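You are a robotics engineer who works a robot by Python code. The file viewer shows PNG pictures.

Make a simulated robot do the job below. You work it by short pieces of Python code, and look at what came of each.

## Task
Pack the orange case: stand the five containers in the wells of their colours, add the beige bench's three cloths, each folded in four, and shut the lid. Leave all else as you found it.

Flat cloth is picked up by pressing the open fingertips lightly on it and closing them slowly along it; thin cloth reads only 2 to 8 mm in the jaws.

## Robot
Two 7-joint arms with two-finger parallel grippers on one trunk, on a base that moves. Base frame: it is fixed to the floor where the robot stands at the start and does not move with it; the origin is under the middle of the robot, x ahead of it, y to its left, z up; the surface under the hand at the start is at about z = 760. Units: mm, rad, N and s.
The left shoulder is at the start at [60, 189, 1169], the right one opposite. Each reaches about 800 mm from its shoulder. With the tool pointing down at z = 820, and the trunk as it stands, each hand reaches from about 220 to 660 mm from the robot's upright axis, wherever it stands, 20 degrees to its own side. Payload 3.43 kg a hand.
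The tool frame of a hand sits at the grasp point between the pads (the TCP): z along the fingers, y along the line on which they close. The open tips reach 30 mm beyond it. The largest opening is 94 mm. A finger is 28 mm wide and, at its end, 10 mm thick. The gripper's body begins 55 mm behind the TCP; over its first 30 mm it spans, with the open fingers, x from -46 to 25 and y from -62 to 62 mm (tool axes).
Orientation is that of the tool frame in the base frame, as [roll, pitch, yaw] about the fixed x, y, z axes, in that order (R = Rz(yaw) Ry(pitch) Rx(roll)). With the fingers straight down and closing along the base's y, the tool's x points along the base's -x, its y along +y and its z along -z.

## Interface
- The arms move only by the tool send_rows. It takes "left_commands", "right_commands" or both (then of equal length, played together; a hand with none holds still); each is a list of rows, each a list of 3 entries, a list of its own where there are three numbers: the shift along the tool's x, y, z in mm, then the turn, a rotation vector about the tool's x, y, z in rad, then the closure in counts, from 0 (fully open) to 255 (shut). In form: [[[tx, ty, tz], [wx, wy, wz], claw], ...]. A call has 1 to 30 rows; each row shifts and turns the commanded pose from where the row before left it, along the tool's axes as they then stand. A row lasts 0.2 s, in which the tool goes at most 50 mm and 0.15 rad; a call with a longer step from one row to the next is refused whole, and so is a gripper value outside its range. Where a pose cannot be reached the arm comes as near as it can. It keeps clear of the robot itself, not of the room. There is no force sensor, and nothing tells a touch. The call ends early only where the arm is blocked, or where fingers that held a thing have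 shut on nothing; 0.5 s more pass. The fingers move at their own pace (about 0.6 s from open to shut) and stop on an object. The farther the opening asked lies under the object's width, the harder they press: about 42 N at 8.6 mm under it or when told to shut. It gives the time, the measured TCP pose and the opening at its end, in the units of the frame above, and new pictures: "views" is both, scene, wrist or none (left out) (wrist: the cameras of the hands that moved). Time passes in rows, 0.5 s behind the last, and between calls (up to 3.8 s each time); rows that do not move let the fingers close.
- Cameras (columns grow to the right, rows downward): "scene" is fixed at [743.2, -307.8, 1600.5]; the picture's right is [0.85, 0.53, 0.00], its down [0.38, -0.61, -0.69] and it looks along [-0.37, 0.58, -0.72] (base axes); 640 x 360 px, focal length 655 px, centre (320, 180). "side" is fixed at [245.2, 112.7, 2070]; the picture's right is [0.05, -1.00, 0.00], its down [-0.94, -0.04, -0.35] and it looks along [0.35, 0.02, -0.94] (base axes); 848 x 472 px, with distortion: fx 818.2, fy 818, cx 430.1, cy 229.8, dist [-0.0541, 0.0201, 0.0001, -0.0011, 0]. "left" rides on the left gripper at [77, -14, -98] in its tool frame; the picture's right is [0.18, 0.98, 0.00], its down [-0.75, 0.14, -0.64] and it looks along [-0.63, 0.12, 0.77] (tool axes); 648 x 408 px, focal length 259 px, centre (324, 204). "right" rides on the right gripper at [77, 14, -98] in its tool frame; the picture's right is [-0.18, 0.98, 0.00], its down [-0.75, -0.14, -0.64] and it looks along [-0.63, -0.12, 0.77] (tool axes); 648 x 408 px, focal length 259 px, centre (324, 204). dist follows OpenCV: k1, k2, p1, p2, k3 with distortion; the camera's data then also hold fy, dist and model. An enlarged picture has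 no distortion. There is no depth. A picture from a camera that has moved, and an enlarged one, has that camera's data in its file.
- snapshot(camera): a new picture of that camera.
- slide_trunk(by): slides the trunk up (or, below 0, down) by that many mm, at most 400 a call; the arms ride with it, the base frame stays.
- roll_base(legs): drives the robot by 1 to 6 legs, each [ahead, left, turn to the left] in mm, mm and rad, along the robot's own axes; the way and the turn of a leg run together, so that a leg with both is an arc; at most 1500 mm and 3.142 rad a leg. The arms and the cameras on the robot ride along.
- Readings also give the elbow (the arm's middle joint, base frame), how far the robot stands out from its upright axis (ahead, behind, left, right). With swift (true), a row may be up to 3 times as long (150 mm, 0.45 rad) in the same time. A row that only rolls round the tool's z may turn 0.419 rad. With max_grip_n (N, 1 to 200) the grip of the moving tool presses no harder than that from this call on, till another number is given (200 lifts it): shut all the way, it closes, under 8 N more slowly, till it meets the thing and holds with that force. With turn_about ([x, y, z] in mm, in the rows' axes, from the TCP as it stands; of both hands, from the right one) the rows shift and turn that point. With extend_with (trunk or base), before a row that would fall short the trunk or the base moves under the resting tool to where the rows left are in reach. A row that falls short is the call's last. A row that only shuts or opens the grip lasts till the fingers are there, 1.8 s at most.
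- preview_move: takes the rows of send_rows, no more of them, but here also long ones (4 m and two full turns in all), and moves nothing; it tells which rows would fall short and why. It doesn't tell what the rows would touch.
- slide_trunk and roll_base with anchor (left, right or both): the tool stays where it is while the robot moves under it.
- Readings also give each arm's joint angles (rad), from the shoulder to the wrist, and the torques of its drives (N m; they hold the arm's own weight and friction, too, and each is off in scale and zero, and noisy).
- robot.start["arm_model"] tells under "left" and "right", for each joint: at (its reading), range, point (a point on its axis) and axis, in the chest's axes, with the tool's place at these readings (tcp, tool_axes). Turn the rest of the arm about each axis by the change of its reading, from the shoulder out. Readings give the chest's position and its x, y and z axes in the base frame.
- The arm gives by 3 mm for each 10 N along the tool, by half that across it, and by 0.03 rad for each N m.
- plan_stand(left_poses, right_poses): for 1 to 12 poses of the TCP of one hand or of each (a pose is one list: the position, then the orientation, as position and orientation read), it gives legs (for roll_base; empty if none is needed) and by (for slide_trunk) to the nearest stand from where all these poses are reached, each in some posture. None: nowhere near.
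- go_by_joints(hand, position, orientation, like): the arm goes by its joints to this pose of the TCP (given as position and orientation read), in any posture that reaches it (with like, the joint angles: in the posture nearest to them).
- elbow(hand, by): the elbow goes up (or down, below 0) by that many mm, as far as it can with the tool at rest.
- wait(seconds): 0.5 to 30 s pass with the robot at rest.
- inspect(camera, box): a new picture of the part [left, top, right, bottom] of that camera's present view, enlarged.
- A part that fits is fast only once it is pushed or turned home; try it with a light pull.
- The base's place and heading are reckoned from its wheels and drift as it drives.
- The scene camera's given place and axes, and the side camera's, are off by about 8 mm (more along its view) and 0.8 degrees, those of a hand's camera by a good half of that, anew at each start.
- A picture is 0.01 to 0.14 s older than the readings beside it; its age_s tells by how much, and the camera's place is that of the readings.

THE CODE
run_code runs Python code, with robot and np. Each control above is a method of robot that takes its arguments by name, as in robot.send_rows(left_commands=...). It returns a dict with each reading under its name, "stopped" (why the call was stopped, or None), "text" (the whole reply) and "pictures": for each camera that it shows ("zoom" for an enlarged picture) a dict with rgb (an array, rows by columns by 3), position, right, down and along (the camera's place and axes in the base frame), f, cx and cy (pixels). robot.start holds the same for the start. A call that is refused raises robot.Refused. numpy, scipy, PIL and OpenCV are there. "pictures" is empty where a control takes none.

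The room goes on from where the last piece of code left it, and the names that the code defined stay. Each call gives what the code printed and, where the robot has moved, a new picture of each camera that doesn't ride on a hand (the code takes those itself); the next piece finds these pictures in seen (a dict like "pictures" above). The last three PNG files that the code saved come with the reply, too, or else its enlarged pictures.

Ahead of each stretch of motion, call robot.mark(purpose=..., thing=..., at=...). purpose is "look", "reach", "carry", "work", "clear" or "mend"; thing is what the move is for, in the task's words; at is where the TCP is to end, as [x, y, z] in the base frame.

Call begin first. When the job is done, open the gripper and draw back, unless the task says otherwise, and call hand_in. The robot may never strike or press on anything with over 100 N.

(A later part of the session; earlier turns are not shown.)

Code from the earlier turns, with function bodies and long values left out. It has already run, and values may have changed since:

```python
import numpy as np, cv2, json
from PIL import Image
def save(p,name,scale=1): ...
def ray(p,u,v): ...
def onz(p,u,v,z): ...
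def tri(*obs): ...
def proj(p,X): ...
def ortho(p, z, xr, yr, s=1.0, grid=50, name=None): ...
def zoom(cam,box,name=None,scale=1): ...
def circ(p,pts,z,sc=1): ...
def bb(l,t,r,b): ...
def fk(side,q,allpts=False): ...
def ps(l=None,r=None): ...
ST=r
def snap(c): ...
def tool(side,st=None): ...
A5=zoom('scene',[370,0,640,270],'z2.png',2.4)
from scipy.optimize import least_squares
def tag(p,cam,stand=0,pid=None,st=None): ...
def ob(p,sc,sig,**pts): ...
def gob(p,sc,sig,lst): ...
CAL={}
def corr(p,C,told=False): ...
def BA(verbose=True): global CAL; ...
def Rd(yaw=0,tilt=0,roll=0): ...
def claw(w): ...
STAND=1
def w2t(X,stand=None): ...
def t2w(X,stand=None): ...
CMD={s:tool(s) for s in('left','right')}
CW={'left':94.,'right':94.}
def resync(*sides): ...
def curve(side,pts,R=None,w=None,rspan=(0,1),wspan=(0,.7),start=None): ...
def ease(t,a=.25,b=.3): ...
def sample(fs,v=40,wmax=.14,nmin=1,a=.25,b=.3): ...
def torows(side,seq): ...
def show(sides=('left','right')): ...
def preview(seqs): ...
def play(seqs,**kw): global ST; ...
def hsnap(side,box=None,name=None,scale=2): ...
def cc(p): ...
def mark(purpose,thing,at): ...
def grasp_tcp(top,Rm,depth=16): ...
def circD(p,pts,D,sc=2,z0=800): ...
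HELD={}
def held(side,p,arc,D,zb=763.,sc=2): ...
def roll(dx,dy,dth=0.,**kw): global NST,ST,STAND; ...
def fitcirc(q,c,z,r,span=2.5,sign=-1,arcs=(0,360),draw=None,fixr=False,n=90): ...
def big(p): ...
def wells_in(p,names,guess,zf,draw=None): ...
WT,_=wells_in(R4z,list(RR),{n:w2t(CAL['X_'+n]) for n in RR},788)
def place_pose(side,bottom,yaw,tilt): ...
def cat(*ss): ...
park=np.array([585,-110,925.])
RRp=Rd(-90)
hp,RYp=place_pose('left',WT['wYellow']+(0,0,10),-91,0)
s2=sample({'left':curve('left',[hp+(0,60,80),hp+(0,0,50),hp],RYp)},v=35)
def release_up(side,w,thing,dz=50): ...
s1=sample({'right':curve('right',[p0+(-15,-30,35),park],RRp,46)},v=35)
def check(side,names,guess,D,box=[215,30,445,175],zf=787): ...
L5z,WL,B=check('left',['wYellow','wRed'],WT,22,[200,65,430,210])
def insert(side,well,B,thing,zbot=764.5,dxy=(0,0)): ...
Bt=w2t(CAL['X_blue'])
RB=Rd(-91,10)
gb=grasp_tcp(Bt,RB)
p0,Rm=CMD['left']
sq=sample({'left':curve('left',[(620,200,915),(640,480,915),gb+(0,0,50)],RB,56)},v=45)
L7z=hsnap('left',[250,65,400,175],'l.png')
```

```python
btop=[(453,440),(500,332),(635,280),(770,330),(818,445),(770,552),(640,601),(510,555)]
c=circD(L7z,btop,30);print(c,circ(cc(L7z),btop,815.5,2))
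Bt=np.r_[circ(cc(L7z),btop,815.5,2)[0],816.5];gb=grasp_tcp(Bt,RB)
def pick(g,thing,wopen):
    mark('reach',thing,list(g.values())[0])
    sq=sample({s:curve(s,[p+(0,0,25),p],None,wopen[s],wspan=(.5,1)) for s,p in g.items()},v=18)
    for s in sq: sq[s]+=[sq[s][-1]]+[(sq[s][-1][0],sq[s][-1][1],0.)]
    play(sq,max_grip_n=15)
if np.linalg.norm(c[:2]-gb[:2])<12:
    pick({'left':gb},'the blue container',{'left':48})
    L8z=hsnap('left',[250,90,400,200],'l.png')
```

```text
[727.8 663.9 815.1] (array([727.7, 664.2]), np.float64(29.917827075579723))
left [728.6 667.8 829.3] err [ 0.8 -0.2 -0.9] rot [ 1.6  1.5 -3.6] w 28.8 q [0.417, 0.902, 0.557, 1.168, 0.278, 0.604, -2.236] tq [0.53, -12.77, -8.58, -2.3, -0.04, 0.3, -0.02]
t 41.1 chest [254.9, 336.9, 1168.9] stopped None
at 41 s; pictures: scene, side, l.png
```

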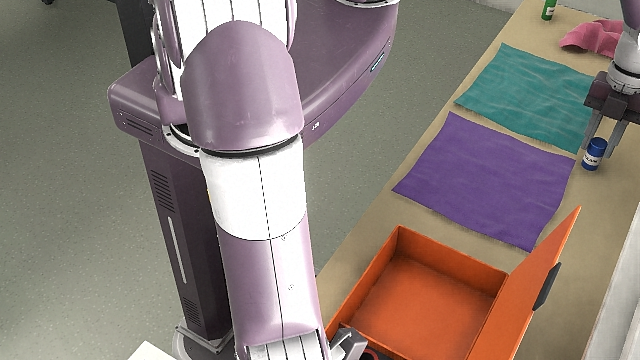

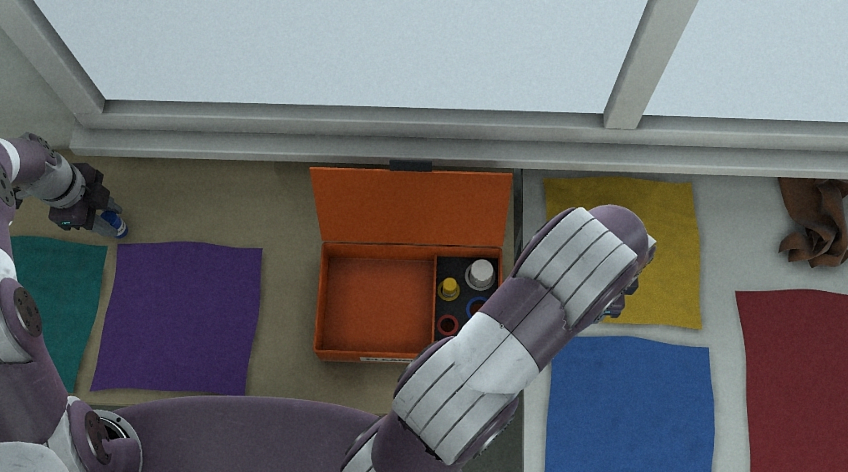

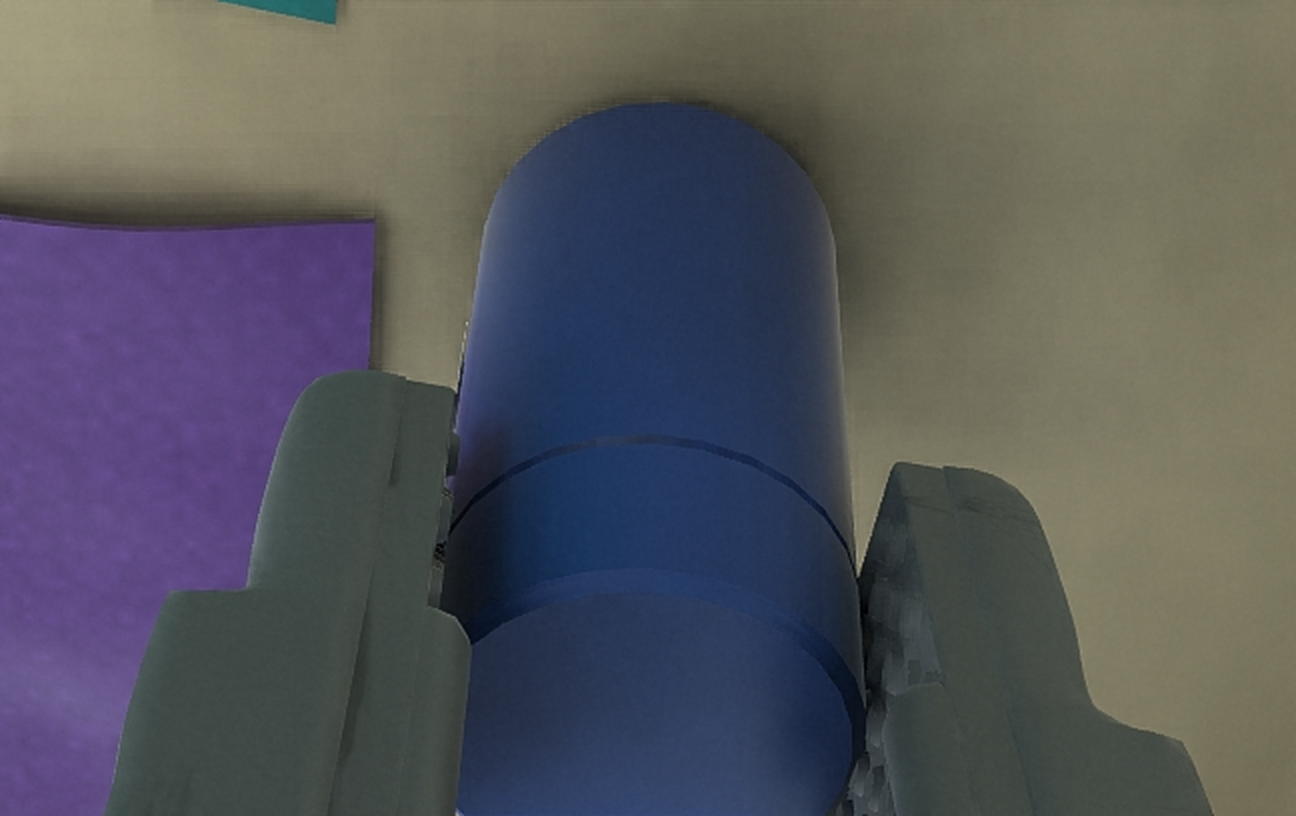

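```python
held('left',L8z,[(495,195),(550,132),(655,102),(750,124),(820,195)],30,zb=762)
WTl={n:v+(0,-2.2,-.4) for n,v in WT.items()}
hp,RBp=place_pose('left',WTl['wBlue']+(0,0,8),-91,10);p0=CMD['left'][0]
sq=sample({'left':curve('left',[p0+(0,0,80),(640,500,935),(605,250,935),hp+(0,0,75),hp+(0,0,45),hp],RBp)},v=42,b=.35)
print(np.array([s[0] for s in sq['left']]).round());preview(sq)
```

```text
left [727.7 665.4] 29.671070117095617 [ 9.4 -0.7 67.7] [-17.2  -0.2 -98.5]
[[728. 668. 840.]
 [728. 668. 857.]
 [726. 665. 880.]
 [717. 648. 903.]
 [701. 617. 916.]
 [682. 581. 923.]
 [665. 543. 928.]
 [651. 504. 931.]
 [640. 464. 933.]
 [631. 423. 935.]
 [624. 382. 935.]
 [618. 341. 935.]
 [613. 300. 935.]
 [609. 258. 935.]
 [606. 217. 936.]
 [603. 175. 936.]
 [602. 134. 936.]
 [601.  98. 936.]
 [600.  67. 933.]
 [600.  48. 919.]
 [600.  48. 897.]
 [600.  48. 881.]
 [600.  48. 869.]
 [600.  48. 863.]]
24 rows: every row is in reach
at 41 s; pictures: scene, side
```

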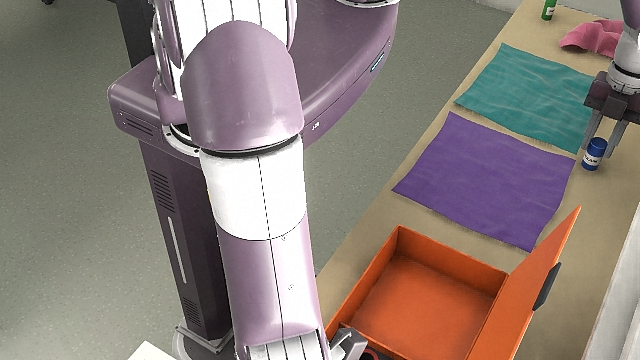

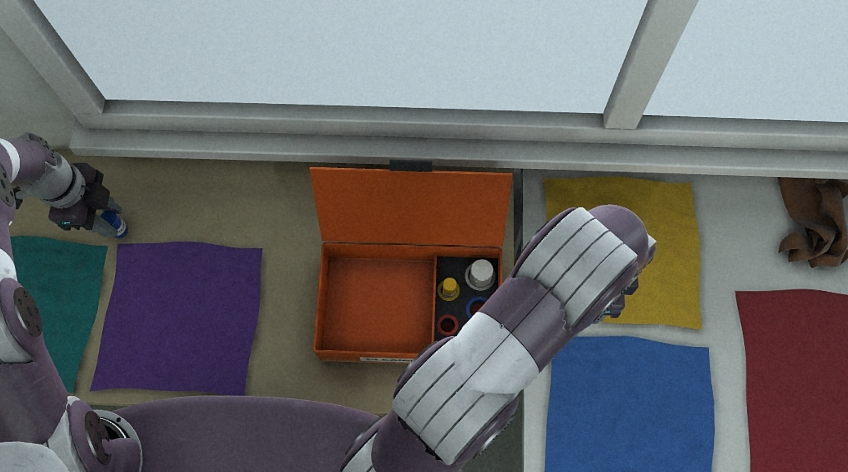

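```python
mark('carry','the blue container',hp);play(sq)
L9z,WL,B=check('left',['wBlue','wGreen','wRed'],WTl,30,[200,35,430,180])
```

```text
left [599.6  48.1 864. ] err [0.  0.4 1.4] rot [-1.1 -3.1 -3.1] w 28.8 q [-0.986, 1.15, 0.218, 0.99, 0.161, 0.641, -0.717] tq [0.09, -15.2, -9.37, -3.08, -0.02, -0.18, -0.01]
t 46.9 chest [254.4, 334.9, 1171.2] stopped None
{'wBlue': array([598.9,  44.6, 786.4]), 'wGreen': array([547.9,  44.8, 786.4]), 'wRed': array([572.3,  95.8, 786.4])} {'wBlue': (np.float64(21.88), 0.04, 65), 'wGreen': (np.float64(18.95), 0.04, 90), 'wRed': (np.float64(16.93), 0.01, 31)}
bottom [598.9  45.6 795.7] tilt [ -0.3   0.1 100. ]
at 47 s; pictures: scene, side, l.png
```

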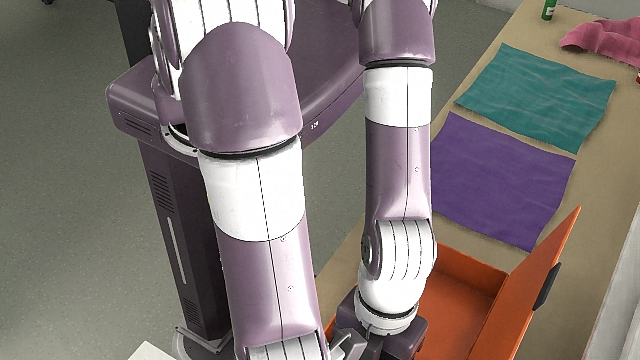

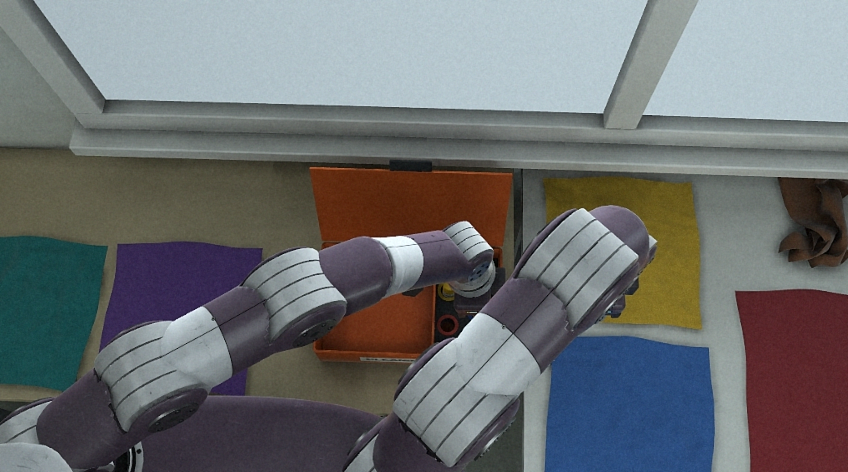

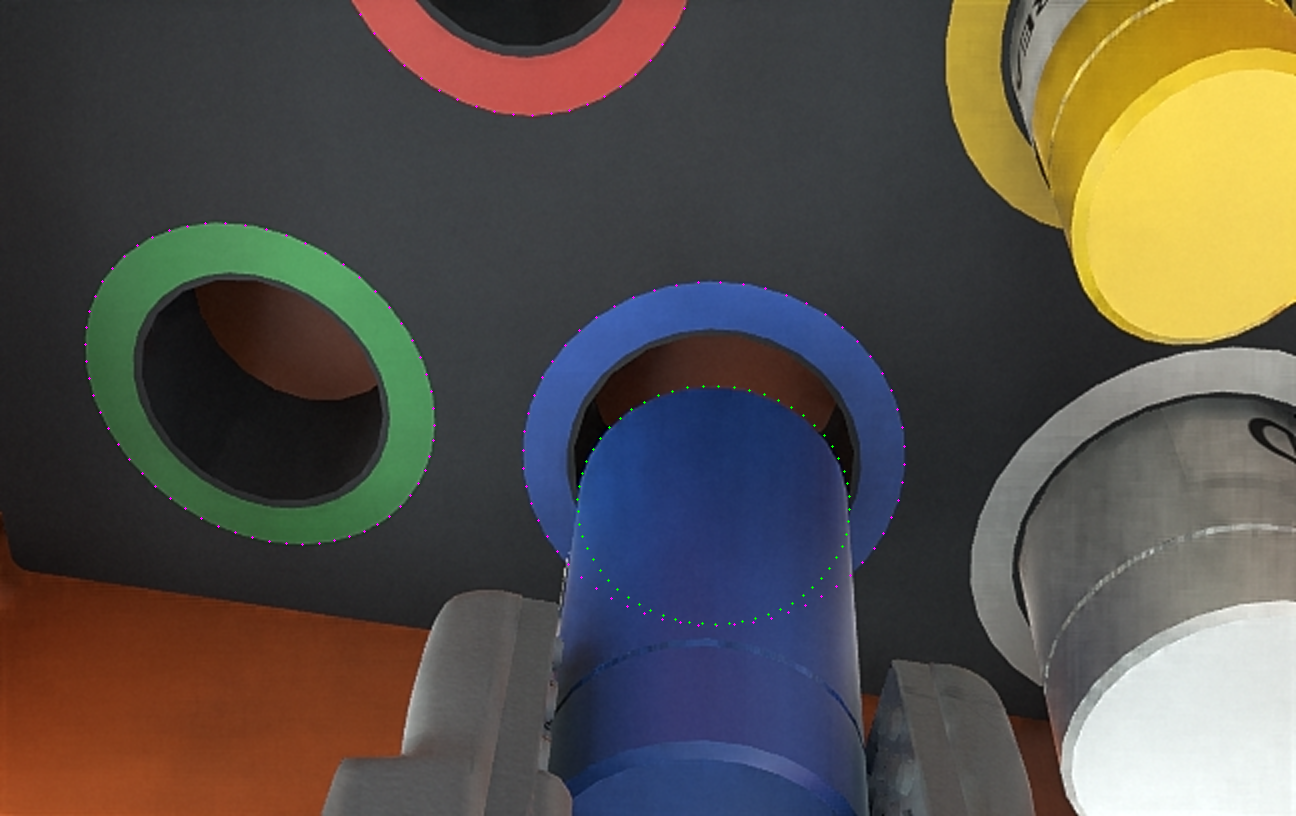

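```python
L10z=insert('left',WL['wBlue'],B,'the blue container',zbot=765)
```

```text
left [599.2  47.3 834.2] err [-0.4  0.7  2.3] rot [-1.1 -3.1 -3.1] w 28.8 q [-0.988, 1.236, 0.213, 0.929, 0.164, 0.621, -0.721] tq [-0.11, -13.88, -9.0, -3.11, 0.0, 0.06, -0.01]
t 48.9 chest [254.2, 335.1, 1171.2] stopped None
at 49 s; pictures: scene, side, l.png
```

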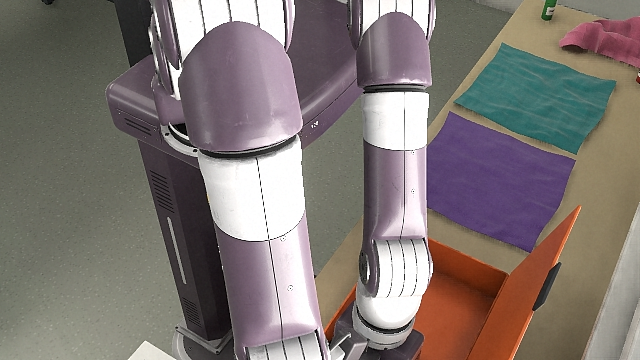

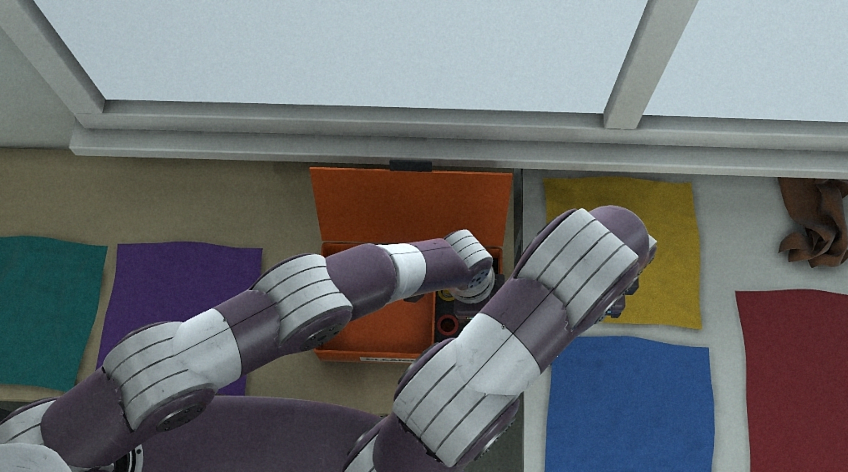

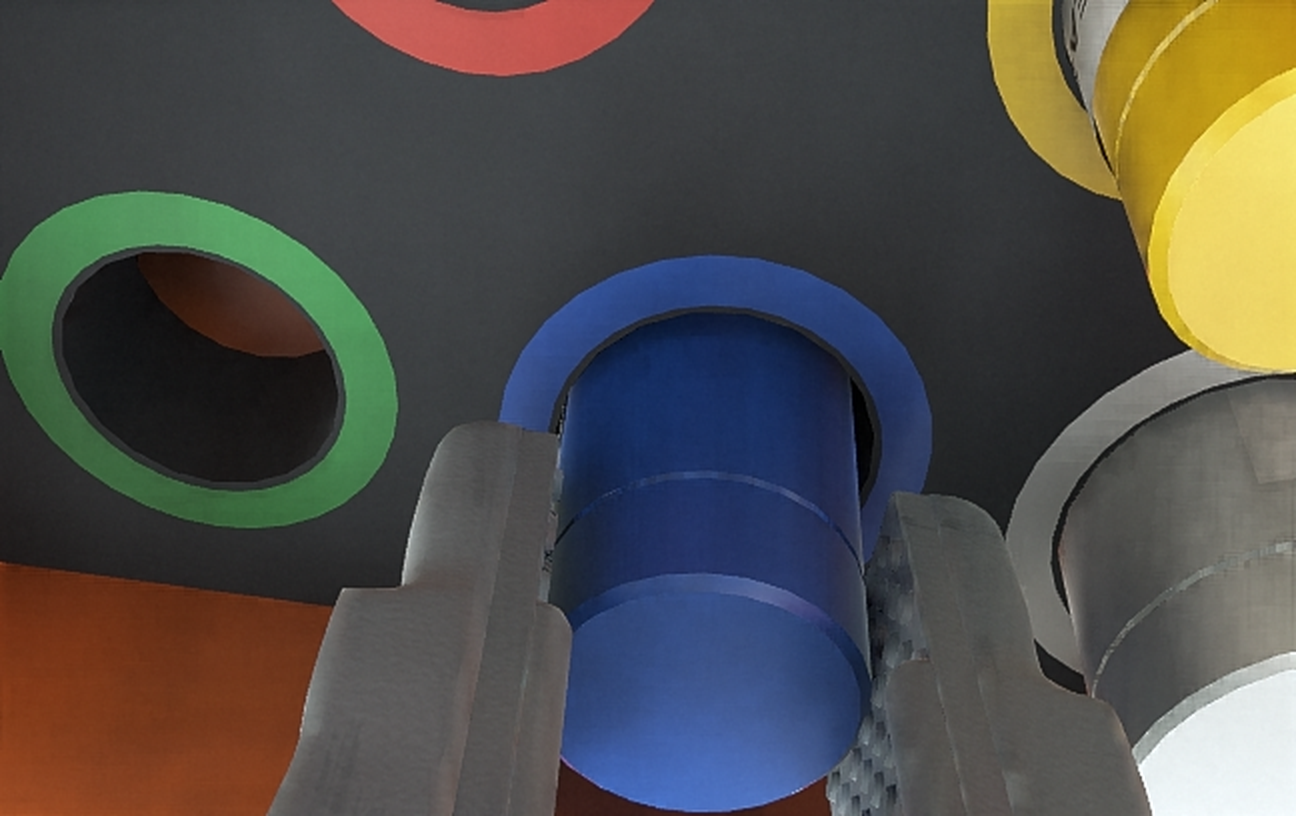

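```python
release_up('left',38,'the blue container',80)
Gw=onz(corr(A5,CAL),1237/2.4,53/2.4,761);print('green',Gw)
mark('reach','the red and green containers',[738,968,830])
roll(8,535,-.015)
L11=hsnap('left',name='l.png');R11=hsnap('right',name='r.png')
show()
```

```text
left [599.9  47.3 913.7] err [0.3 0.7 1.8] rot [-1.1 -3.1 -3.1] w 37.8 q [-0.986, 1.037, 0.211, 1.045, 0.148, 0.705, -0.7] tq [0.58, -14.52, -10.06, -3.75, -0.03, -0.03, -0.04]
t 50.8 chest [254.1, 335.0, 1171.2] stopped None
green [ 495.5 1095.9  761. ]
base [270.2 878.1  -0. ] stopped None t 54.3
left [610.5 579.  913.3] err [0. 0. 0.] rot [0. 0. 0.] w 37.8 q [-0.986, 1.035, 0.213, 1.047, 0.148, 0.703, -0.702] tq [0.28, -14.18, -10.08, -3.6, -0.02, -0.03, 0.0]
right [592.6 423.4 925.6] err [0. 0. 0.] rot [0. 0. 0.] w 46.2 q [0.738, 0.489, 0.545, 1.677, 0.0, 0.433, 0.822] tq [0.64, -16.08, -9.55, -2.72, 0.07, 0.07, -0.06]
t 54.3 chest [272.1, 874.2, 1171.2] stopped None
at 54 s; pictures: scene, side, l.png, r.png
```

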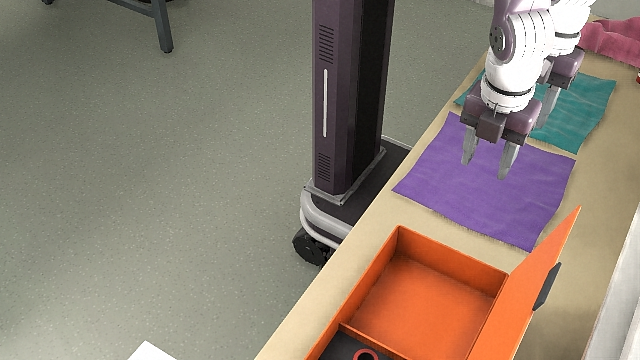

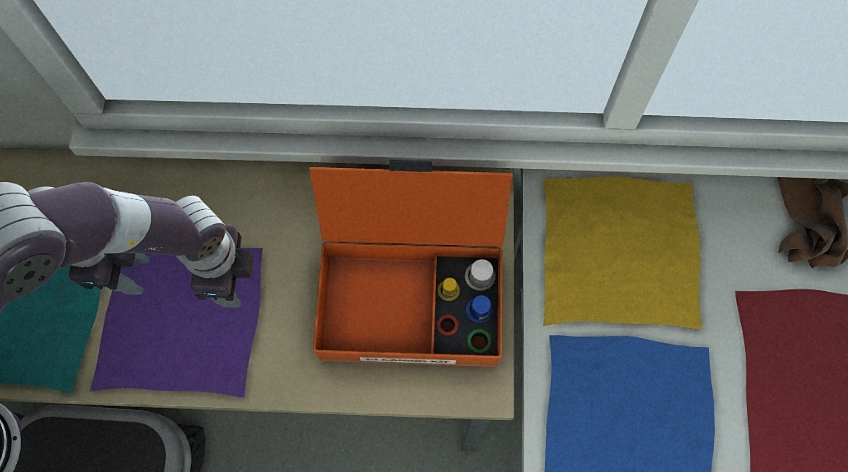

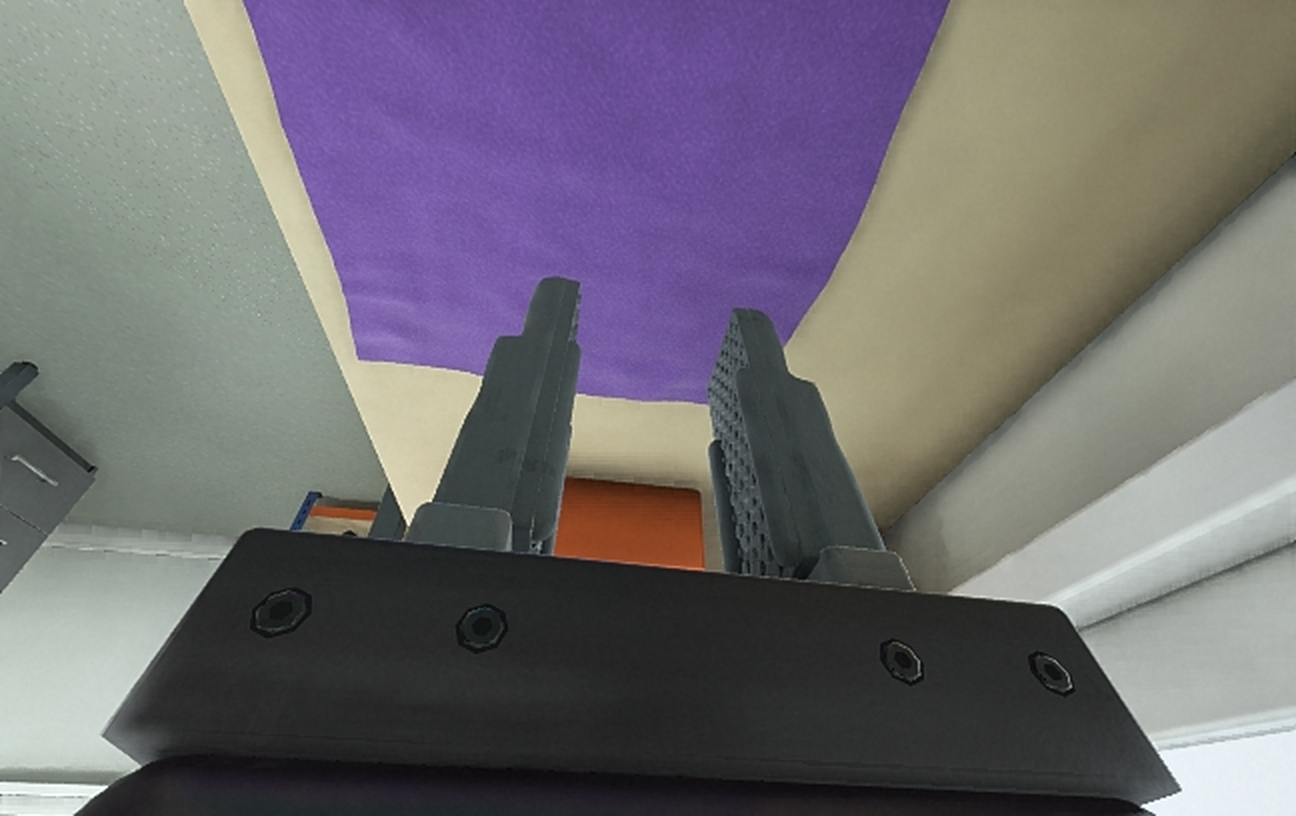

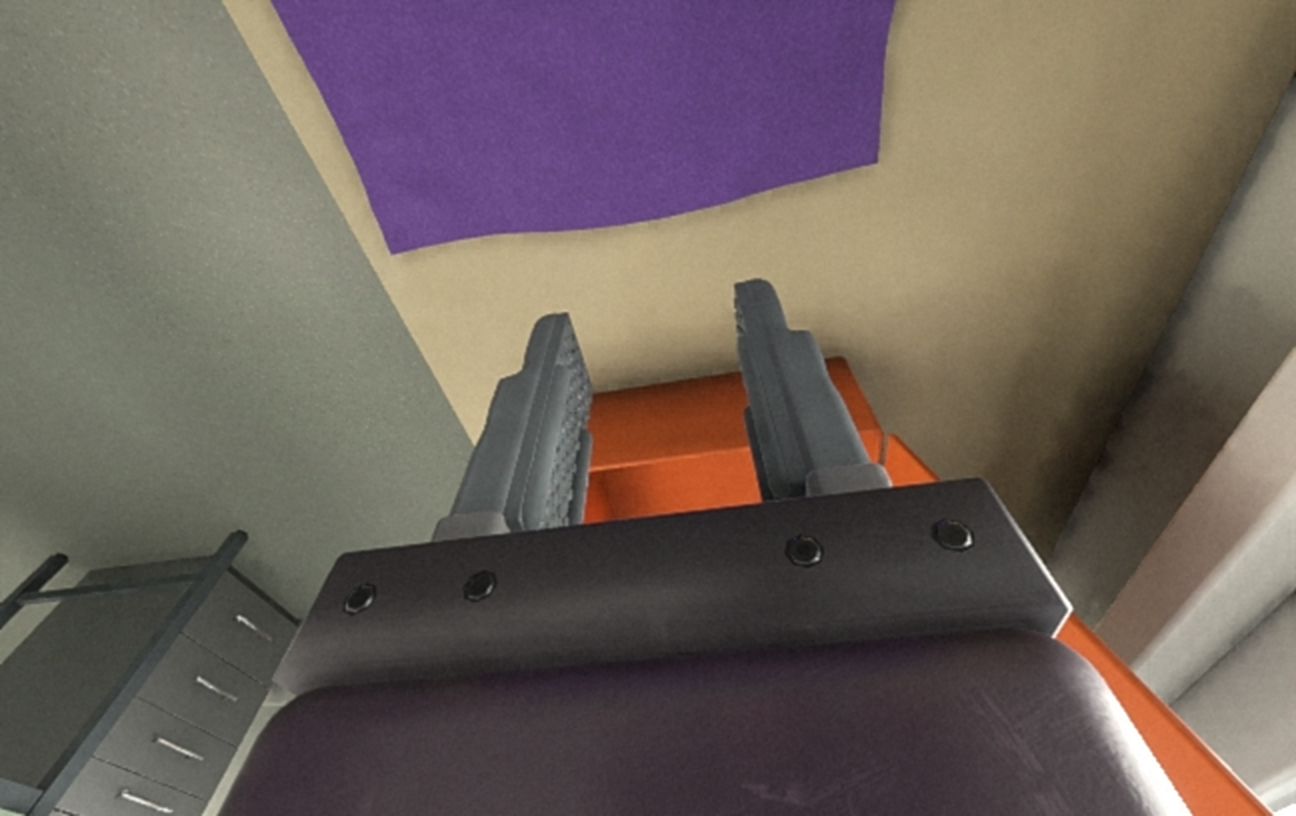

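```python
def locate(lst):
    k='st_%s'%STAND
    def res(s):
        C=dict(CAL);C[k]=s
        return np.concatenate([(proj(corr(p,C),CAL['X_'+n])[0]-(u/sc,v/sc)) for p,sc,n,u,v in lst]+[(s-CAL[k])/[30,30,.05]])
    s=least_squares(res,CAL[k]);CAL[k]=s.x;print('stand',STAND,s.x[:2],round(s.x[2],4),'res',s.fun[:-3],'true base',t2w(np.r_[ST['robot x, y, heading'][:2],0]),ST['robot x, y, heading'][2]+s.x[2])
locate([(R11,2,'pNR',392,254),(R11,2,'pFR',878,162),(R11,2,'lidHL',890,433),(L11,2,'pNR',358,360)])
Rt=w2t(CAL['X_red']);Gt=w2t(np.r_[Gw[:2],816]);print(Rt,Gt)
RRd=Rd(-90);RG=Rd(-90,10)
gr=grasp_tcp(Rt,RRd);gg=grasp_tcp(Gt,RG)
sq=sample({'right':curve('right',[(700,750,925),gr+(0,-40,85),gr+(0,0,55)],RRd,48),'left':curve('left',[(590,900,925),gg+(10,-40,90),gg+(0,0,60)],RG,52)},v=45)
print([int(np.linalg.norm((a[0]-b[0])[:2])) for a,b in zip(sq['right'],sq['left'])])
preview({k:l+[(g,l[-1][1],l[-1][2])] for (k,l),g in zip(sq.items(),(gr,gg))})
```

```text
stand 3 [-10.5  -9.5] 0.0181 res [-0.3  0.3 -0.8 -0.1  0.1  0.1  1.4 -0.8] true base [259.7 868.6   0. ] -0.014869337261320118
[750.8 968.7 815. ] [ 510. 1101.  816.]
[156, 155, 155, 156, 159, 163, 170, 177, 187, 200, 214, 232, 251, 265, 272, 275, 276]
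18 rows: every row is in reach
at 54 s; pictures: scene, side
```

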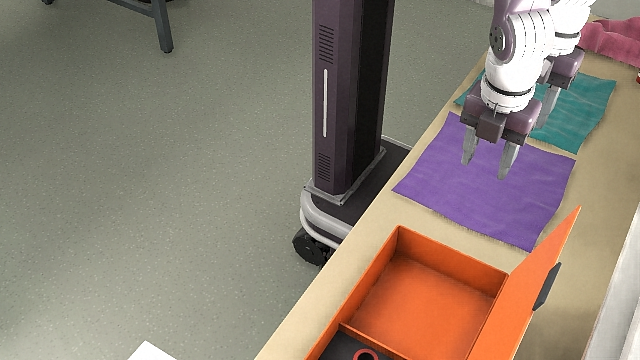

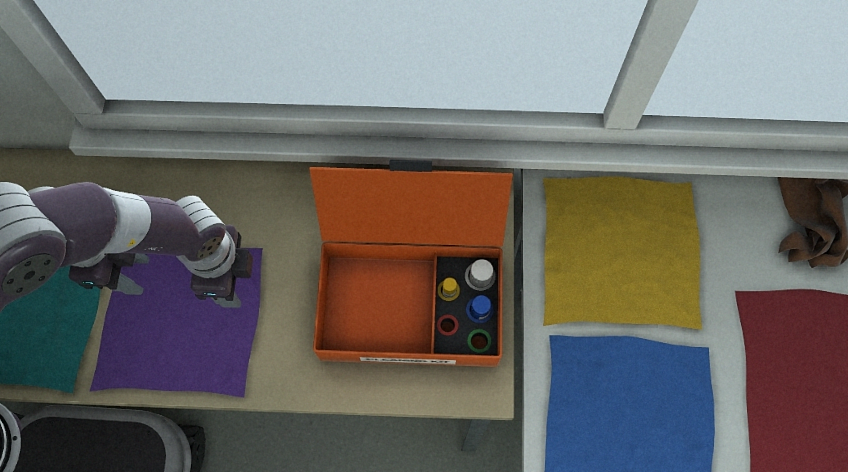

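```python
hold=lambda s,n:[(CMD[s][0],CMD[s][1],CW[s])]*n
sq['right']=hold('right',2)+sq['right']
mark('reach','the red and green containers',gr);play(sq)
L12z=hsnap('left',[235,40,415,165],'l.png');R12z=hsnap('right',[250,70,400,180],'r.png')
L12=hsnap('left');R12=hsnap('right')
```

```text
right [751.3 968.1 883.9] err [ 0.5 -0.6 -0.1] rot [-4.   3.6  3.2] w 46.2 q [-0.62, 1.019, 0.293, 1.058, -0.002, 0.773, 2.154] tq [0.11, -23.53, -11.04, -3.5, 0.03, -0.02, -0.02]
left [ 510.1 1104.3  889.3] err [ 0.1 -0.6 -0.4] rot [-3.5 -0.6  3.3] w 50.7 q [0.456, -0.197, 1.353, 1.894, 0.78, 0.23, -2.761] tq [0.63, -4.72, -6.28, -1.09, -0.04, 0.29, -0.08]
t 59.2 chest [272.5, 877.2, 1169.7] stopped None
at 59 s; pictures: scene, side, l.png, r.png
```

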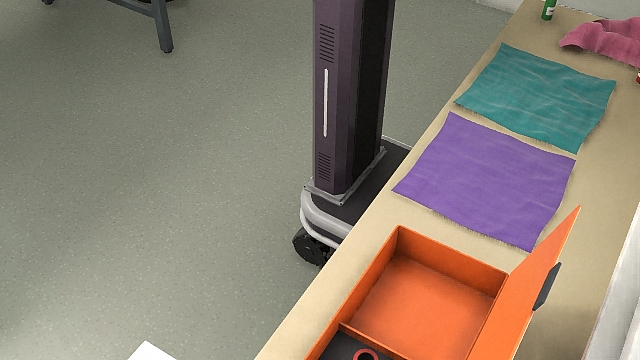

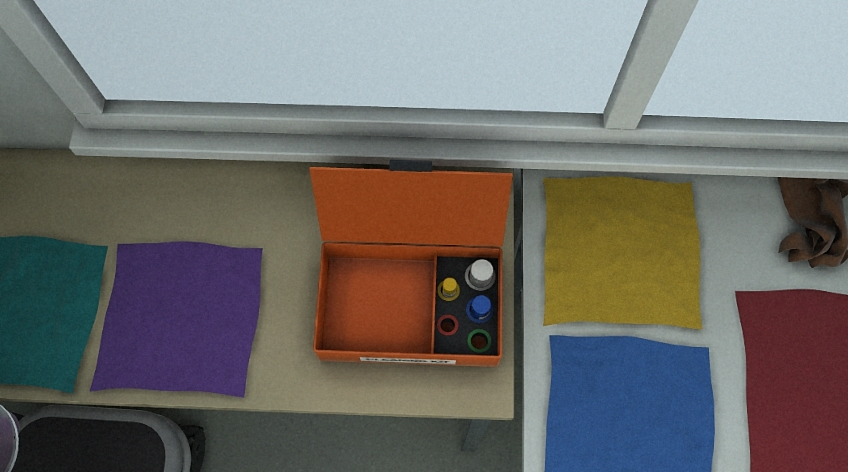

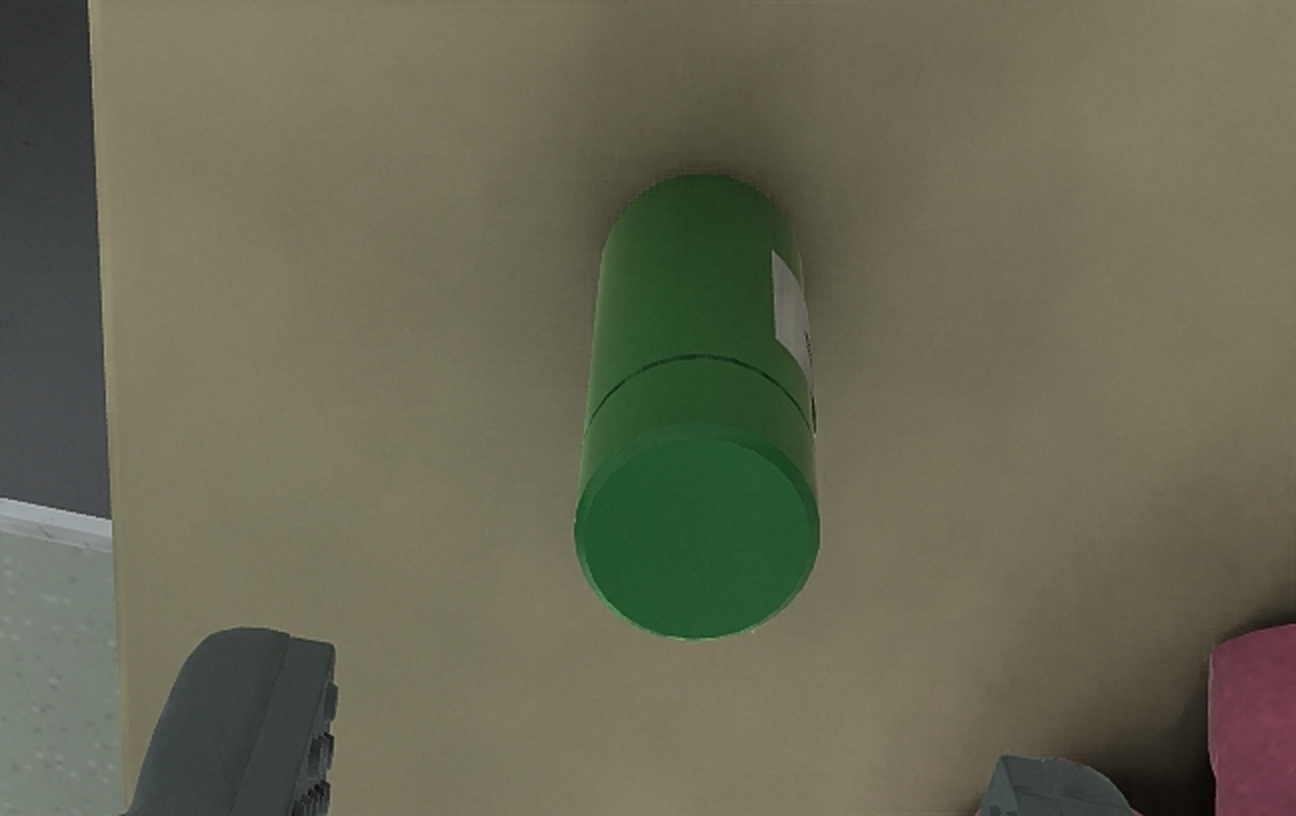

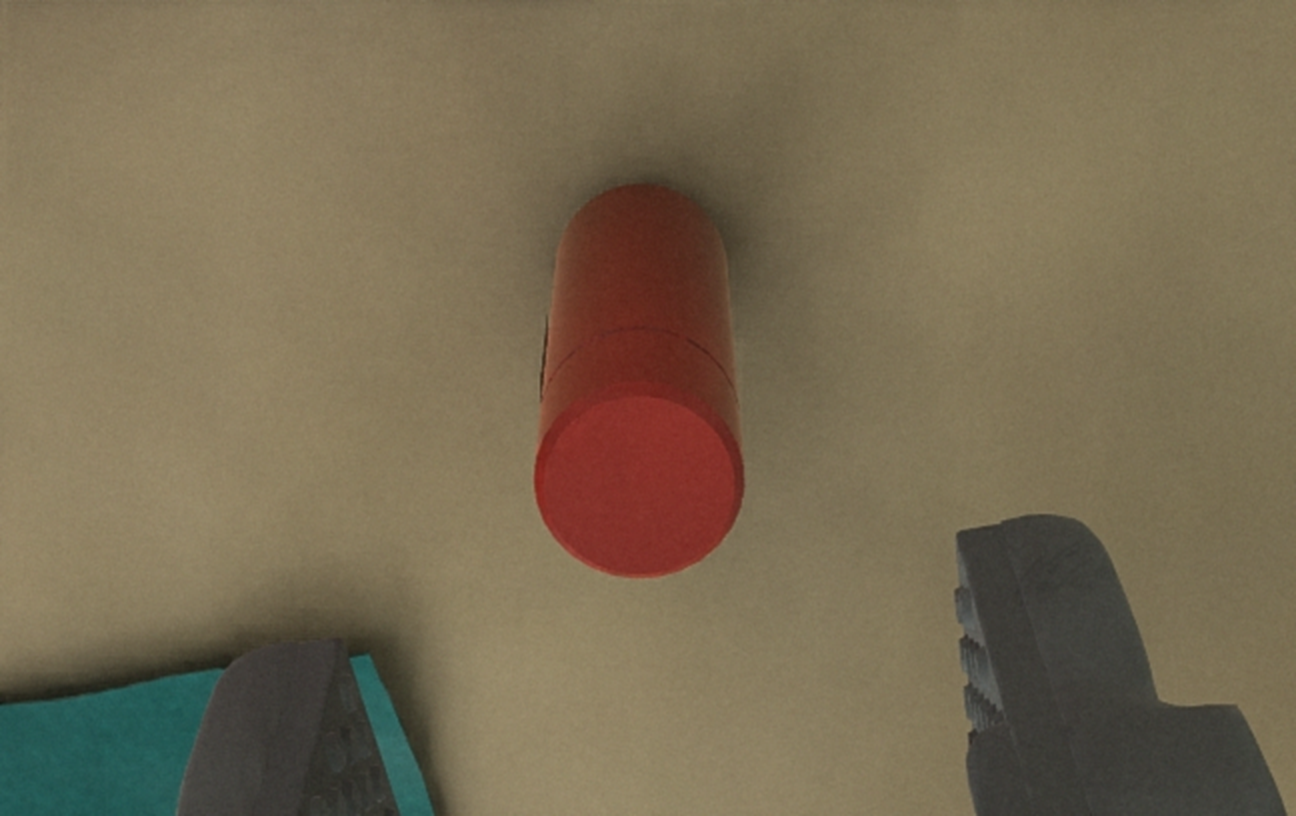

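```python
gtop=[(574,530),(612,452),(698,424),(785,455),(820,535),(783,612),(697,641),(610,612)]
rtop=[(534,478),(565,408),(640,380),(715,408),(745,478),(715,549),(640,578),(565,549)]
cg=circD(L12z,gtop,24);cr=circD(R12z,rtop,20);print(cg,circ(cc(L12z),gtop,815.5,2),cr,circ(cc(R12z),rtop,815.5,2))
Gt=np.r_[circ(cc(L12z),gtop,815.5,2)[0],816.5];Rt=np.r_[circ(cc(R12z),rtop,815.5,2)[0],816.5]
gr=grasp_tcp(Rt,RRd);gg=grasp_tcp(Gt,RG)
preview({'left':[(gg,RG,44)],'right':[(gr,RRd,40)]})
save(L12,'l.png',2);save(R12,'r.png',2)
```

```text
[ 512.9 1102.3  817.3] (array([ 513.1, 1101.2]), np.float64(24.291176710846855)) [750.  972.5 815.6] (array([749.9, 972.4]), np.float64(20.0147095742354))
1 rows: every row is in reach
at 59 s; pictures: scene, side, l.png, r.png
```

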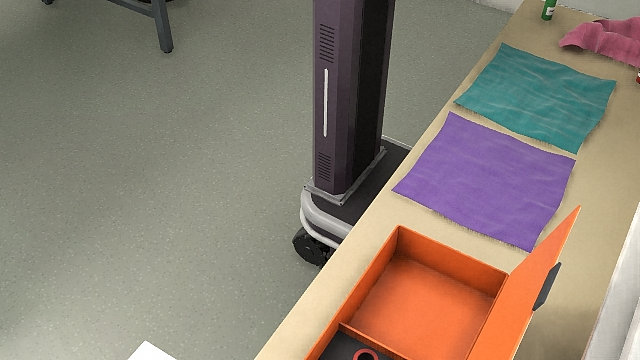

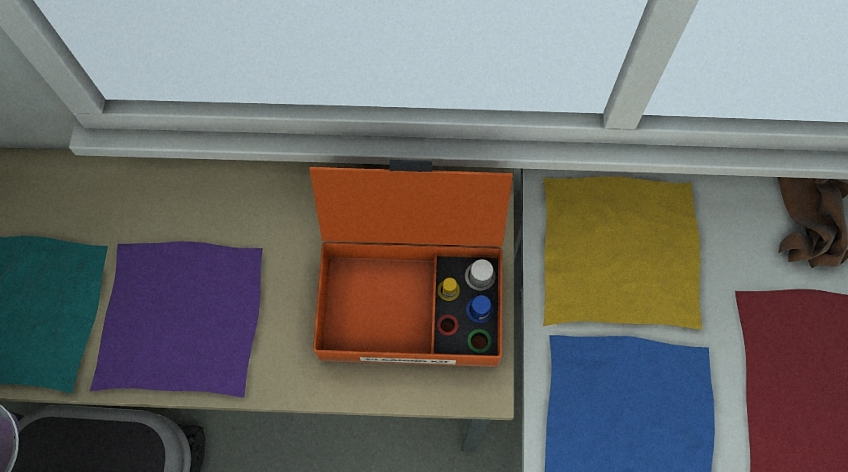

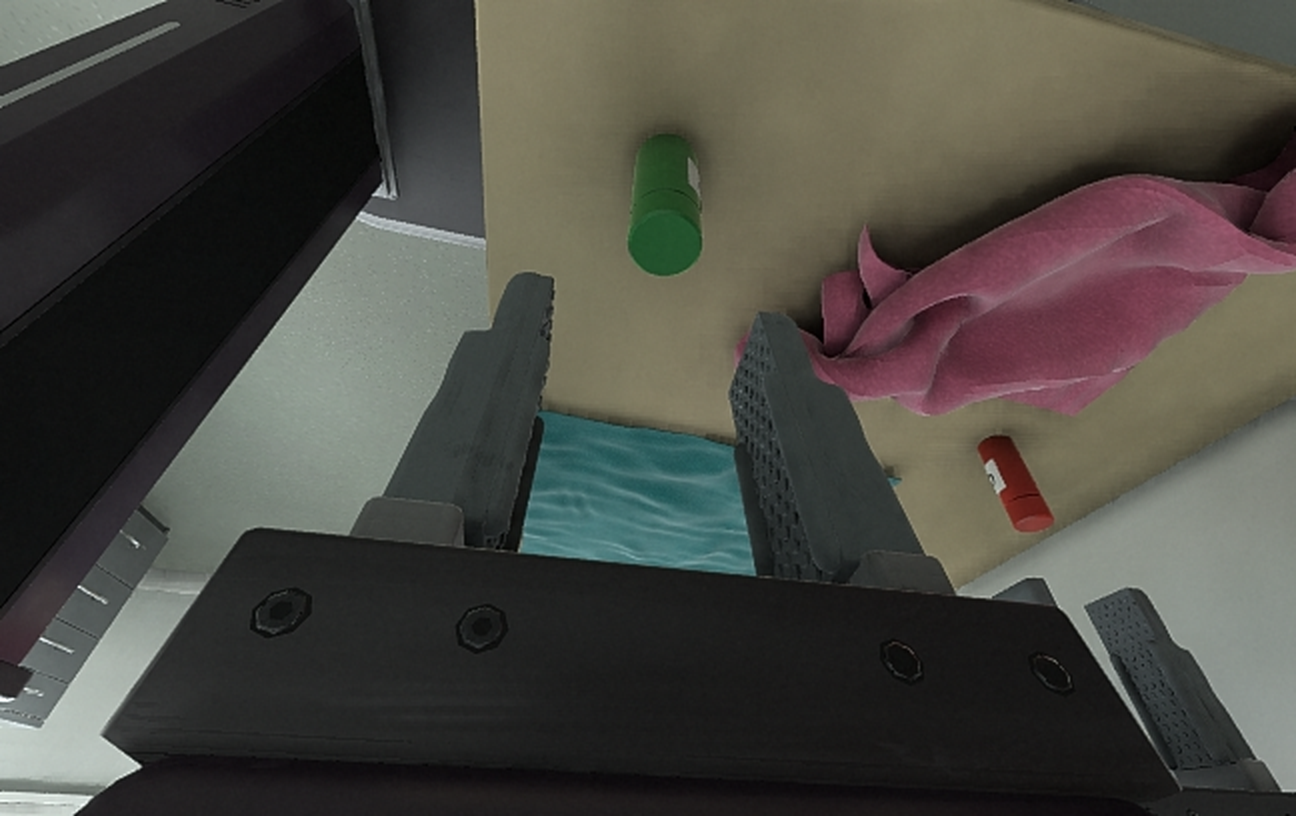

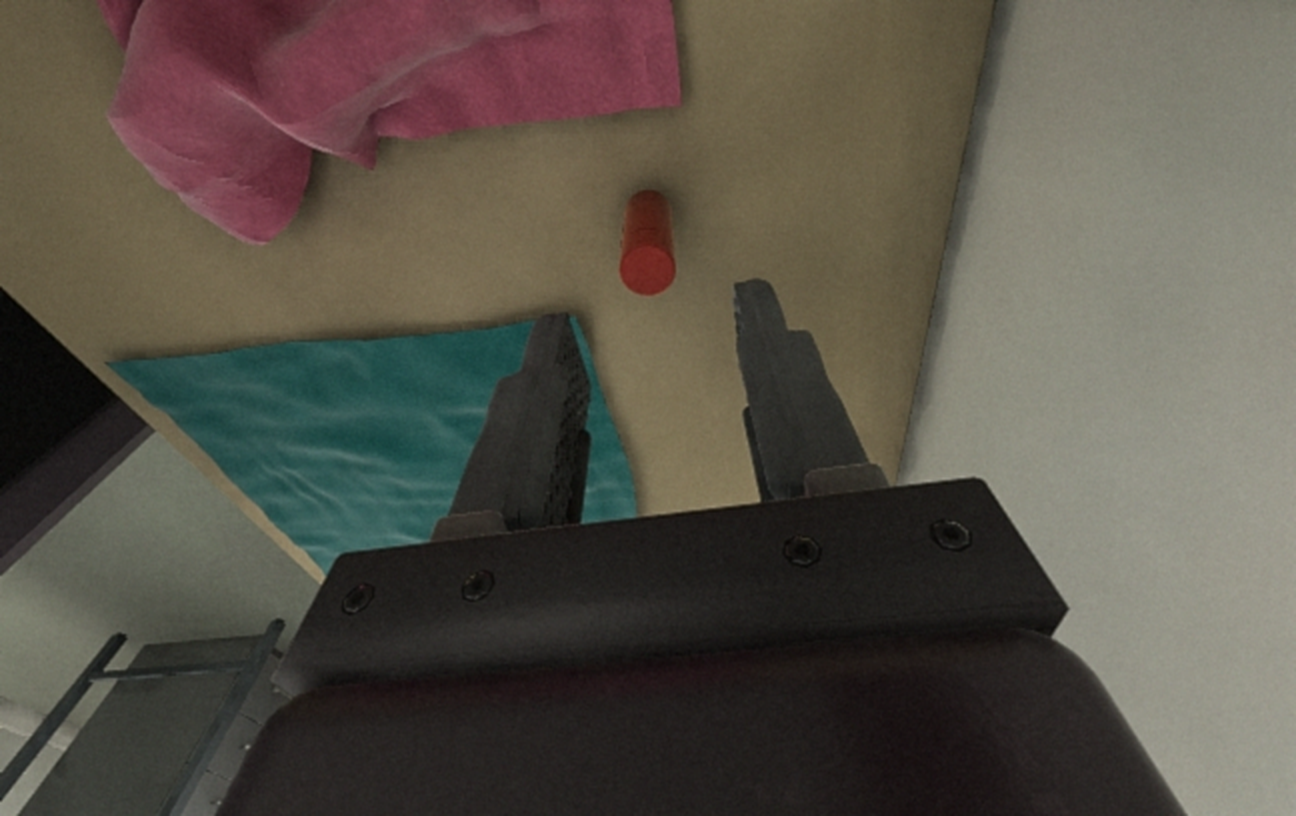

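```python
PK1=hsnap('left',[350,40,648,230]);PK2=hsnap('right',[30,0,360,140])
Gt+=(0,.5,.7);gg=grasp_tcp(Gt,RG)
pick({'right':gr,'left':gg},'the red and green containers',{'left':44,'right':40})
L13z=hsnap('left',[250,90,400,200],'l.png');R13z=hsnap('right',[250,95,400,205],'r.png')
PK3=hsnap('left');PK4=hsnap('right');save(PK1,'pk.png',2)
```

```text
right [750.7 971.7 830.3] err [ 0.8 -0.7 -0.2] rot [-5.  -0.6  2.2] w 18.9 q [-0.628, 1.187, 0.23, 1.012, -0.007, 0.712, 2.168] tq [0.03, -23.54, -11.09, -3.49, 0.02, 0.0, -0.02]
left [ 513.8 1105.4  830.9] err [ 0.7 -0.1  0. ] rot [0.5 4.5 0.4] w 22.8 q [0.447, -0.093, 1.602, 1.592, 0.949, 0.194, -2.927] tq [0.31, -5.23, -5.94, -0.89, 0.0, 0.24, -0.06]
t 62.8 chest [272.5, 877.7, 1169.0] stopped None
at 63 s; pictures: scene, side, l.png, r.png, pk.png
```

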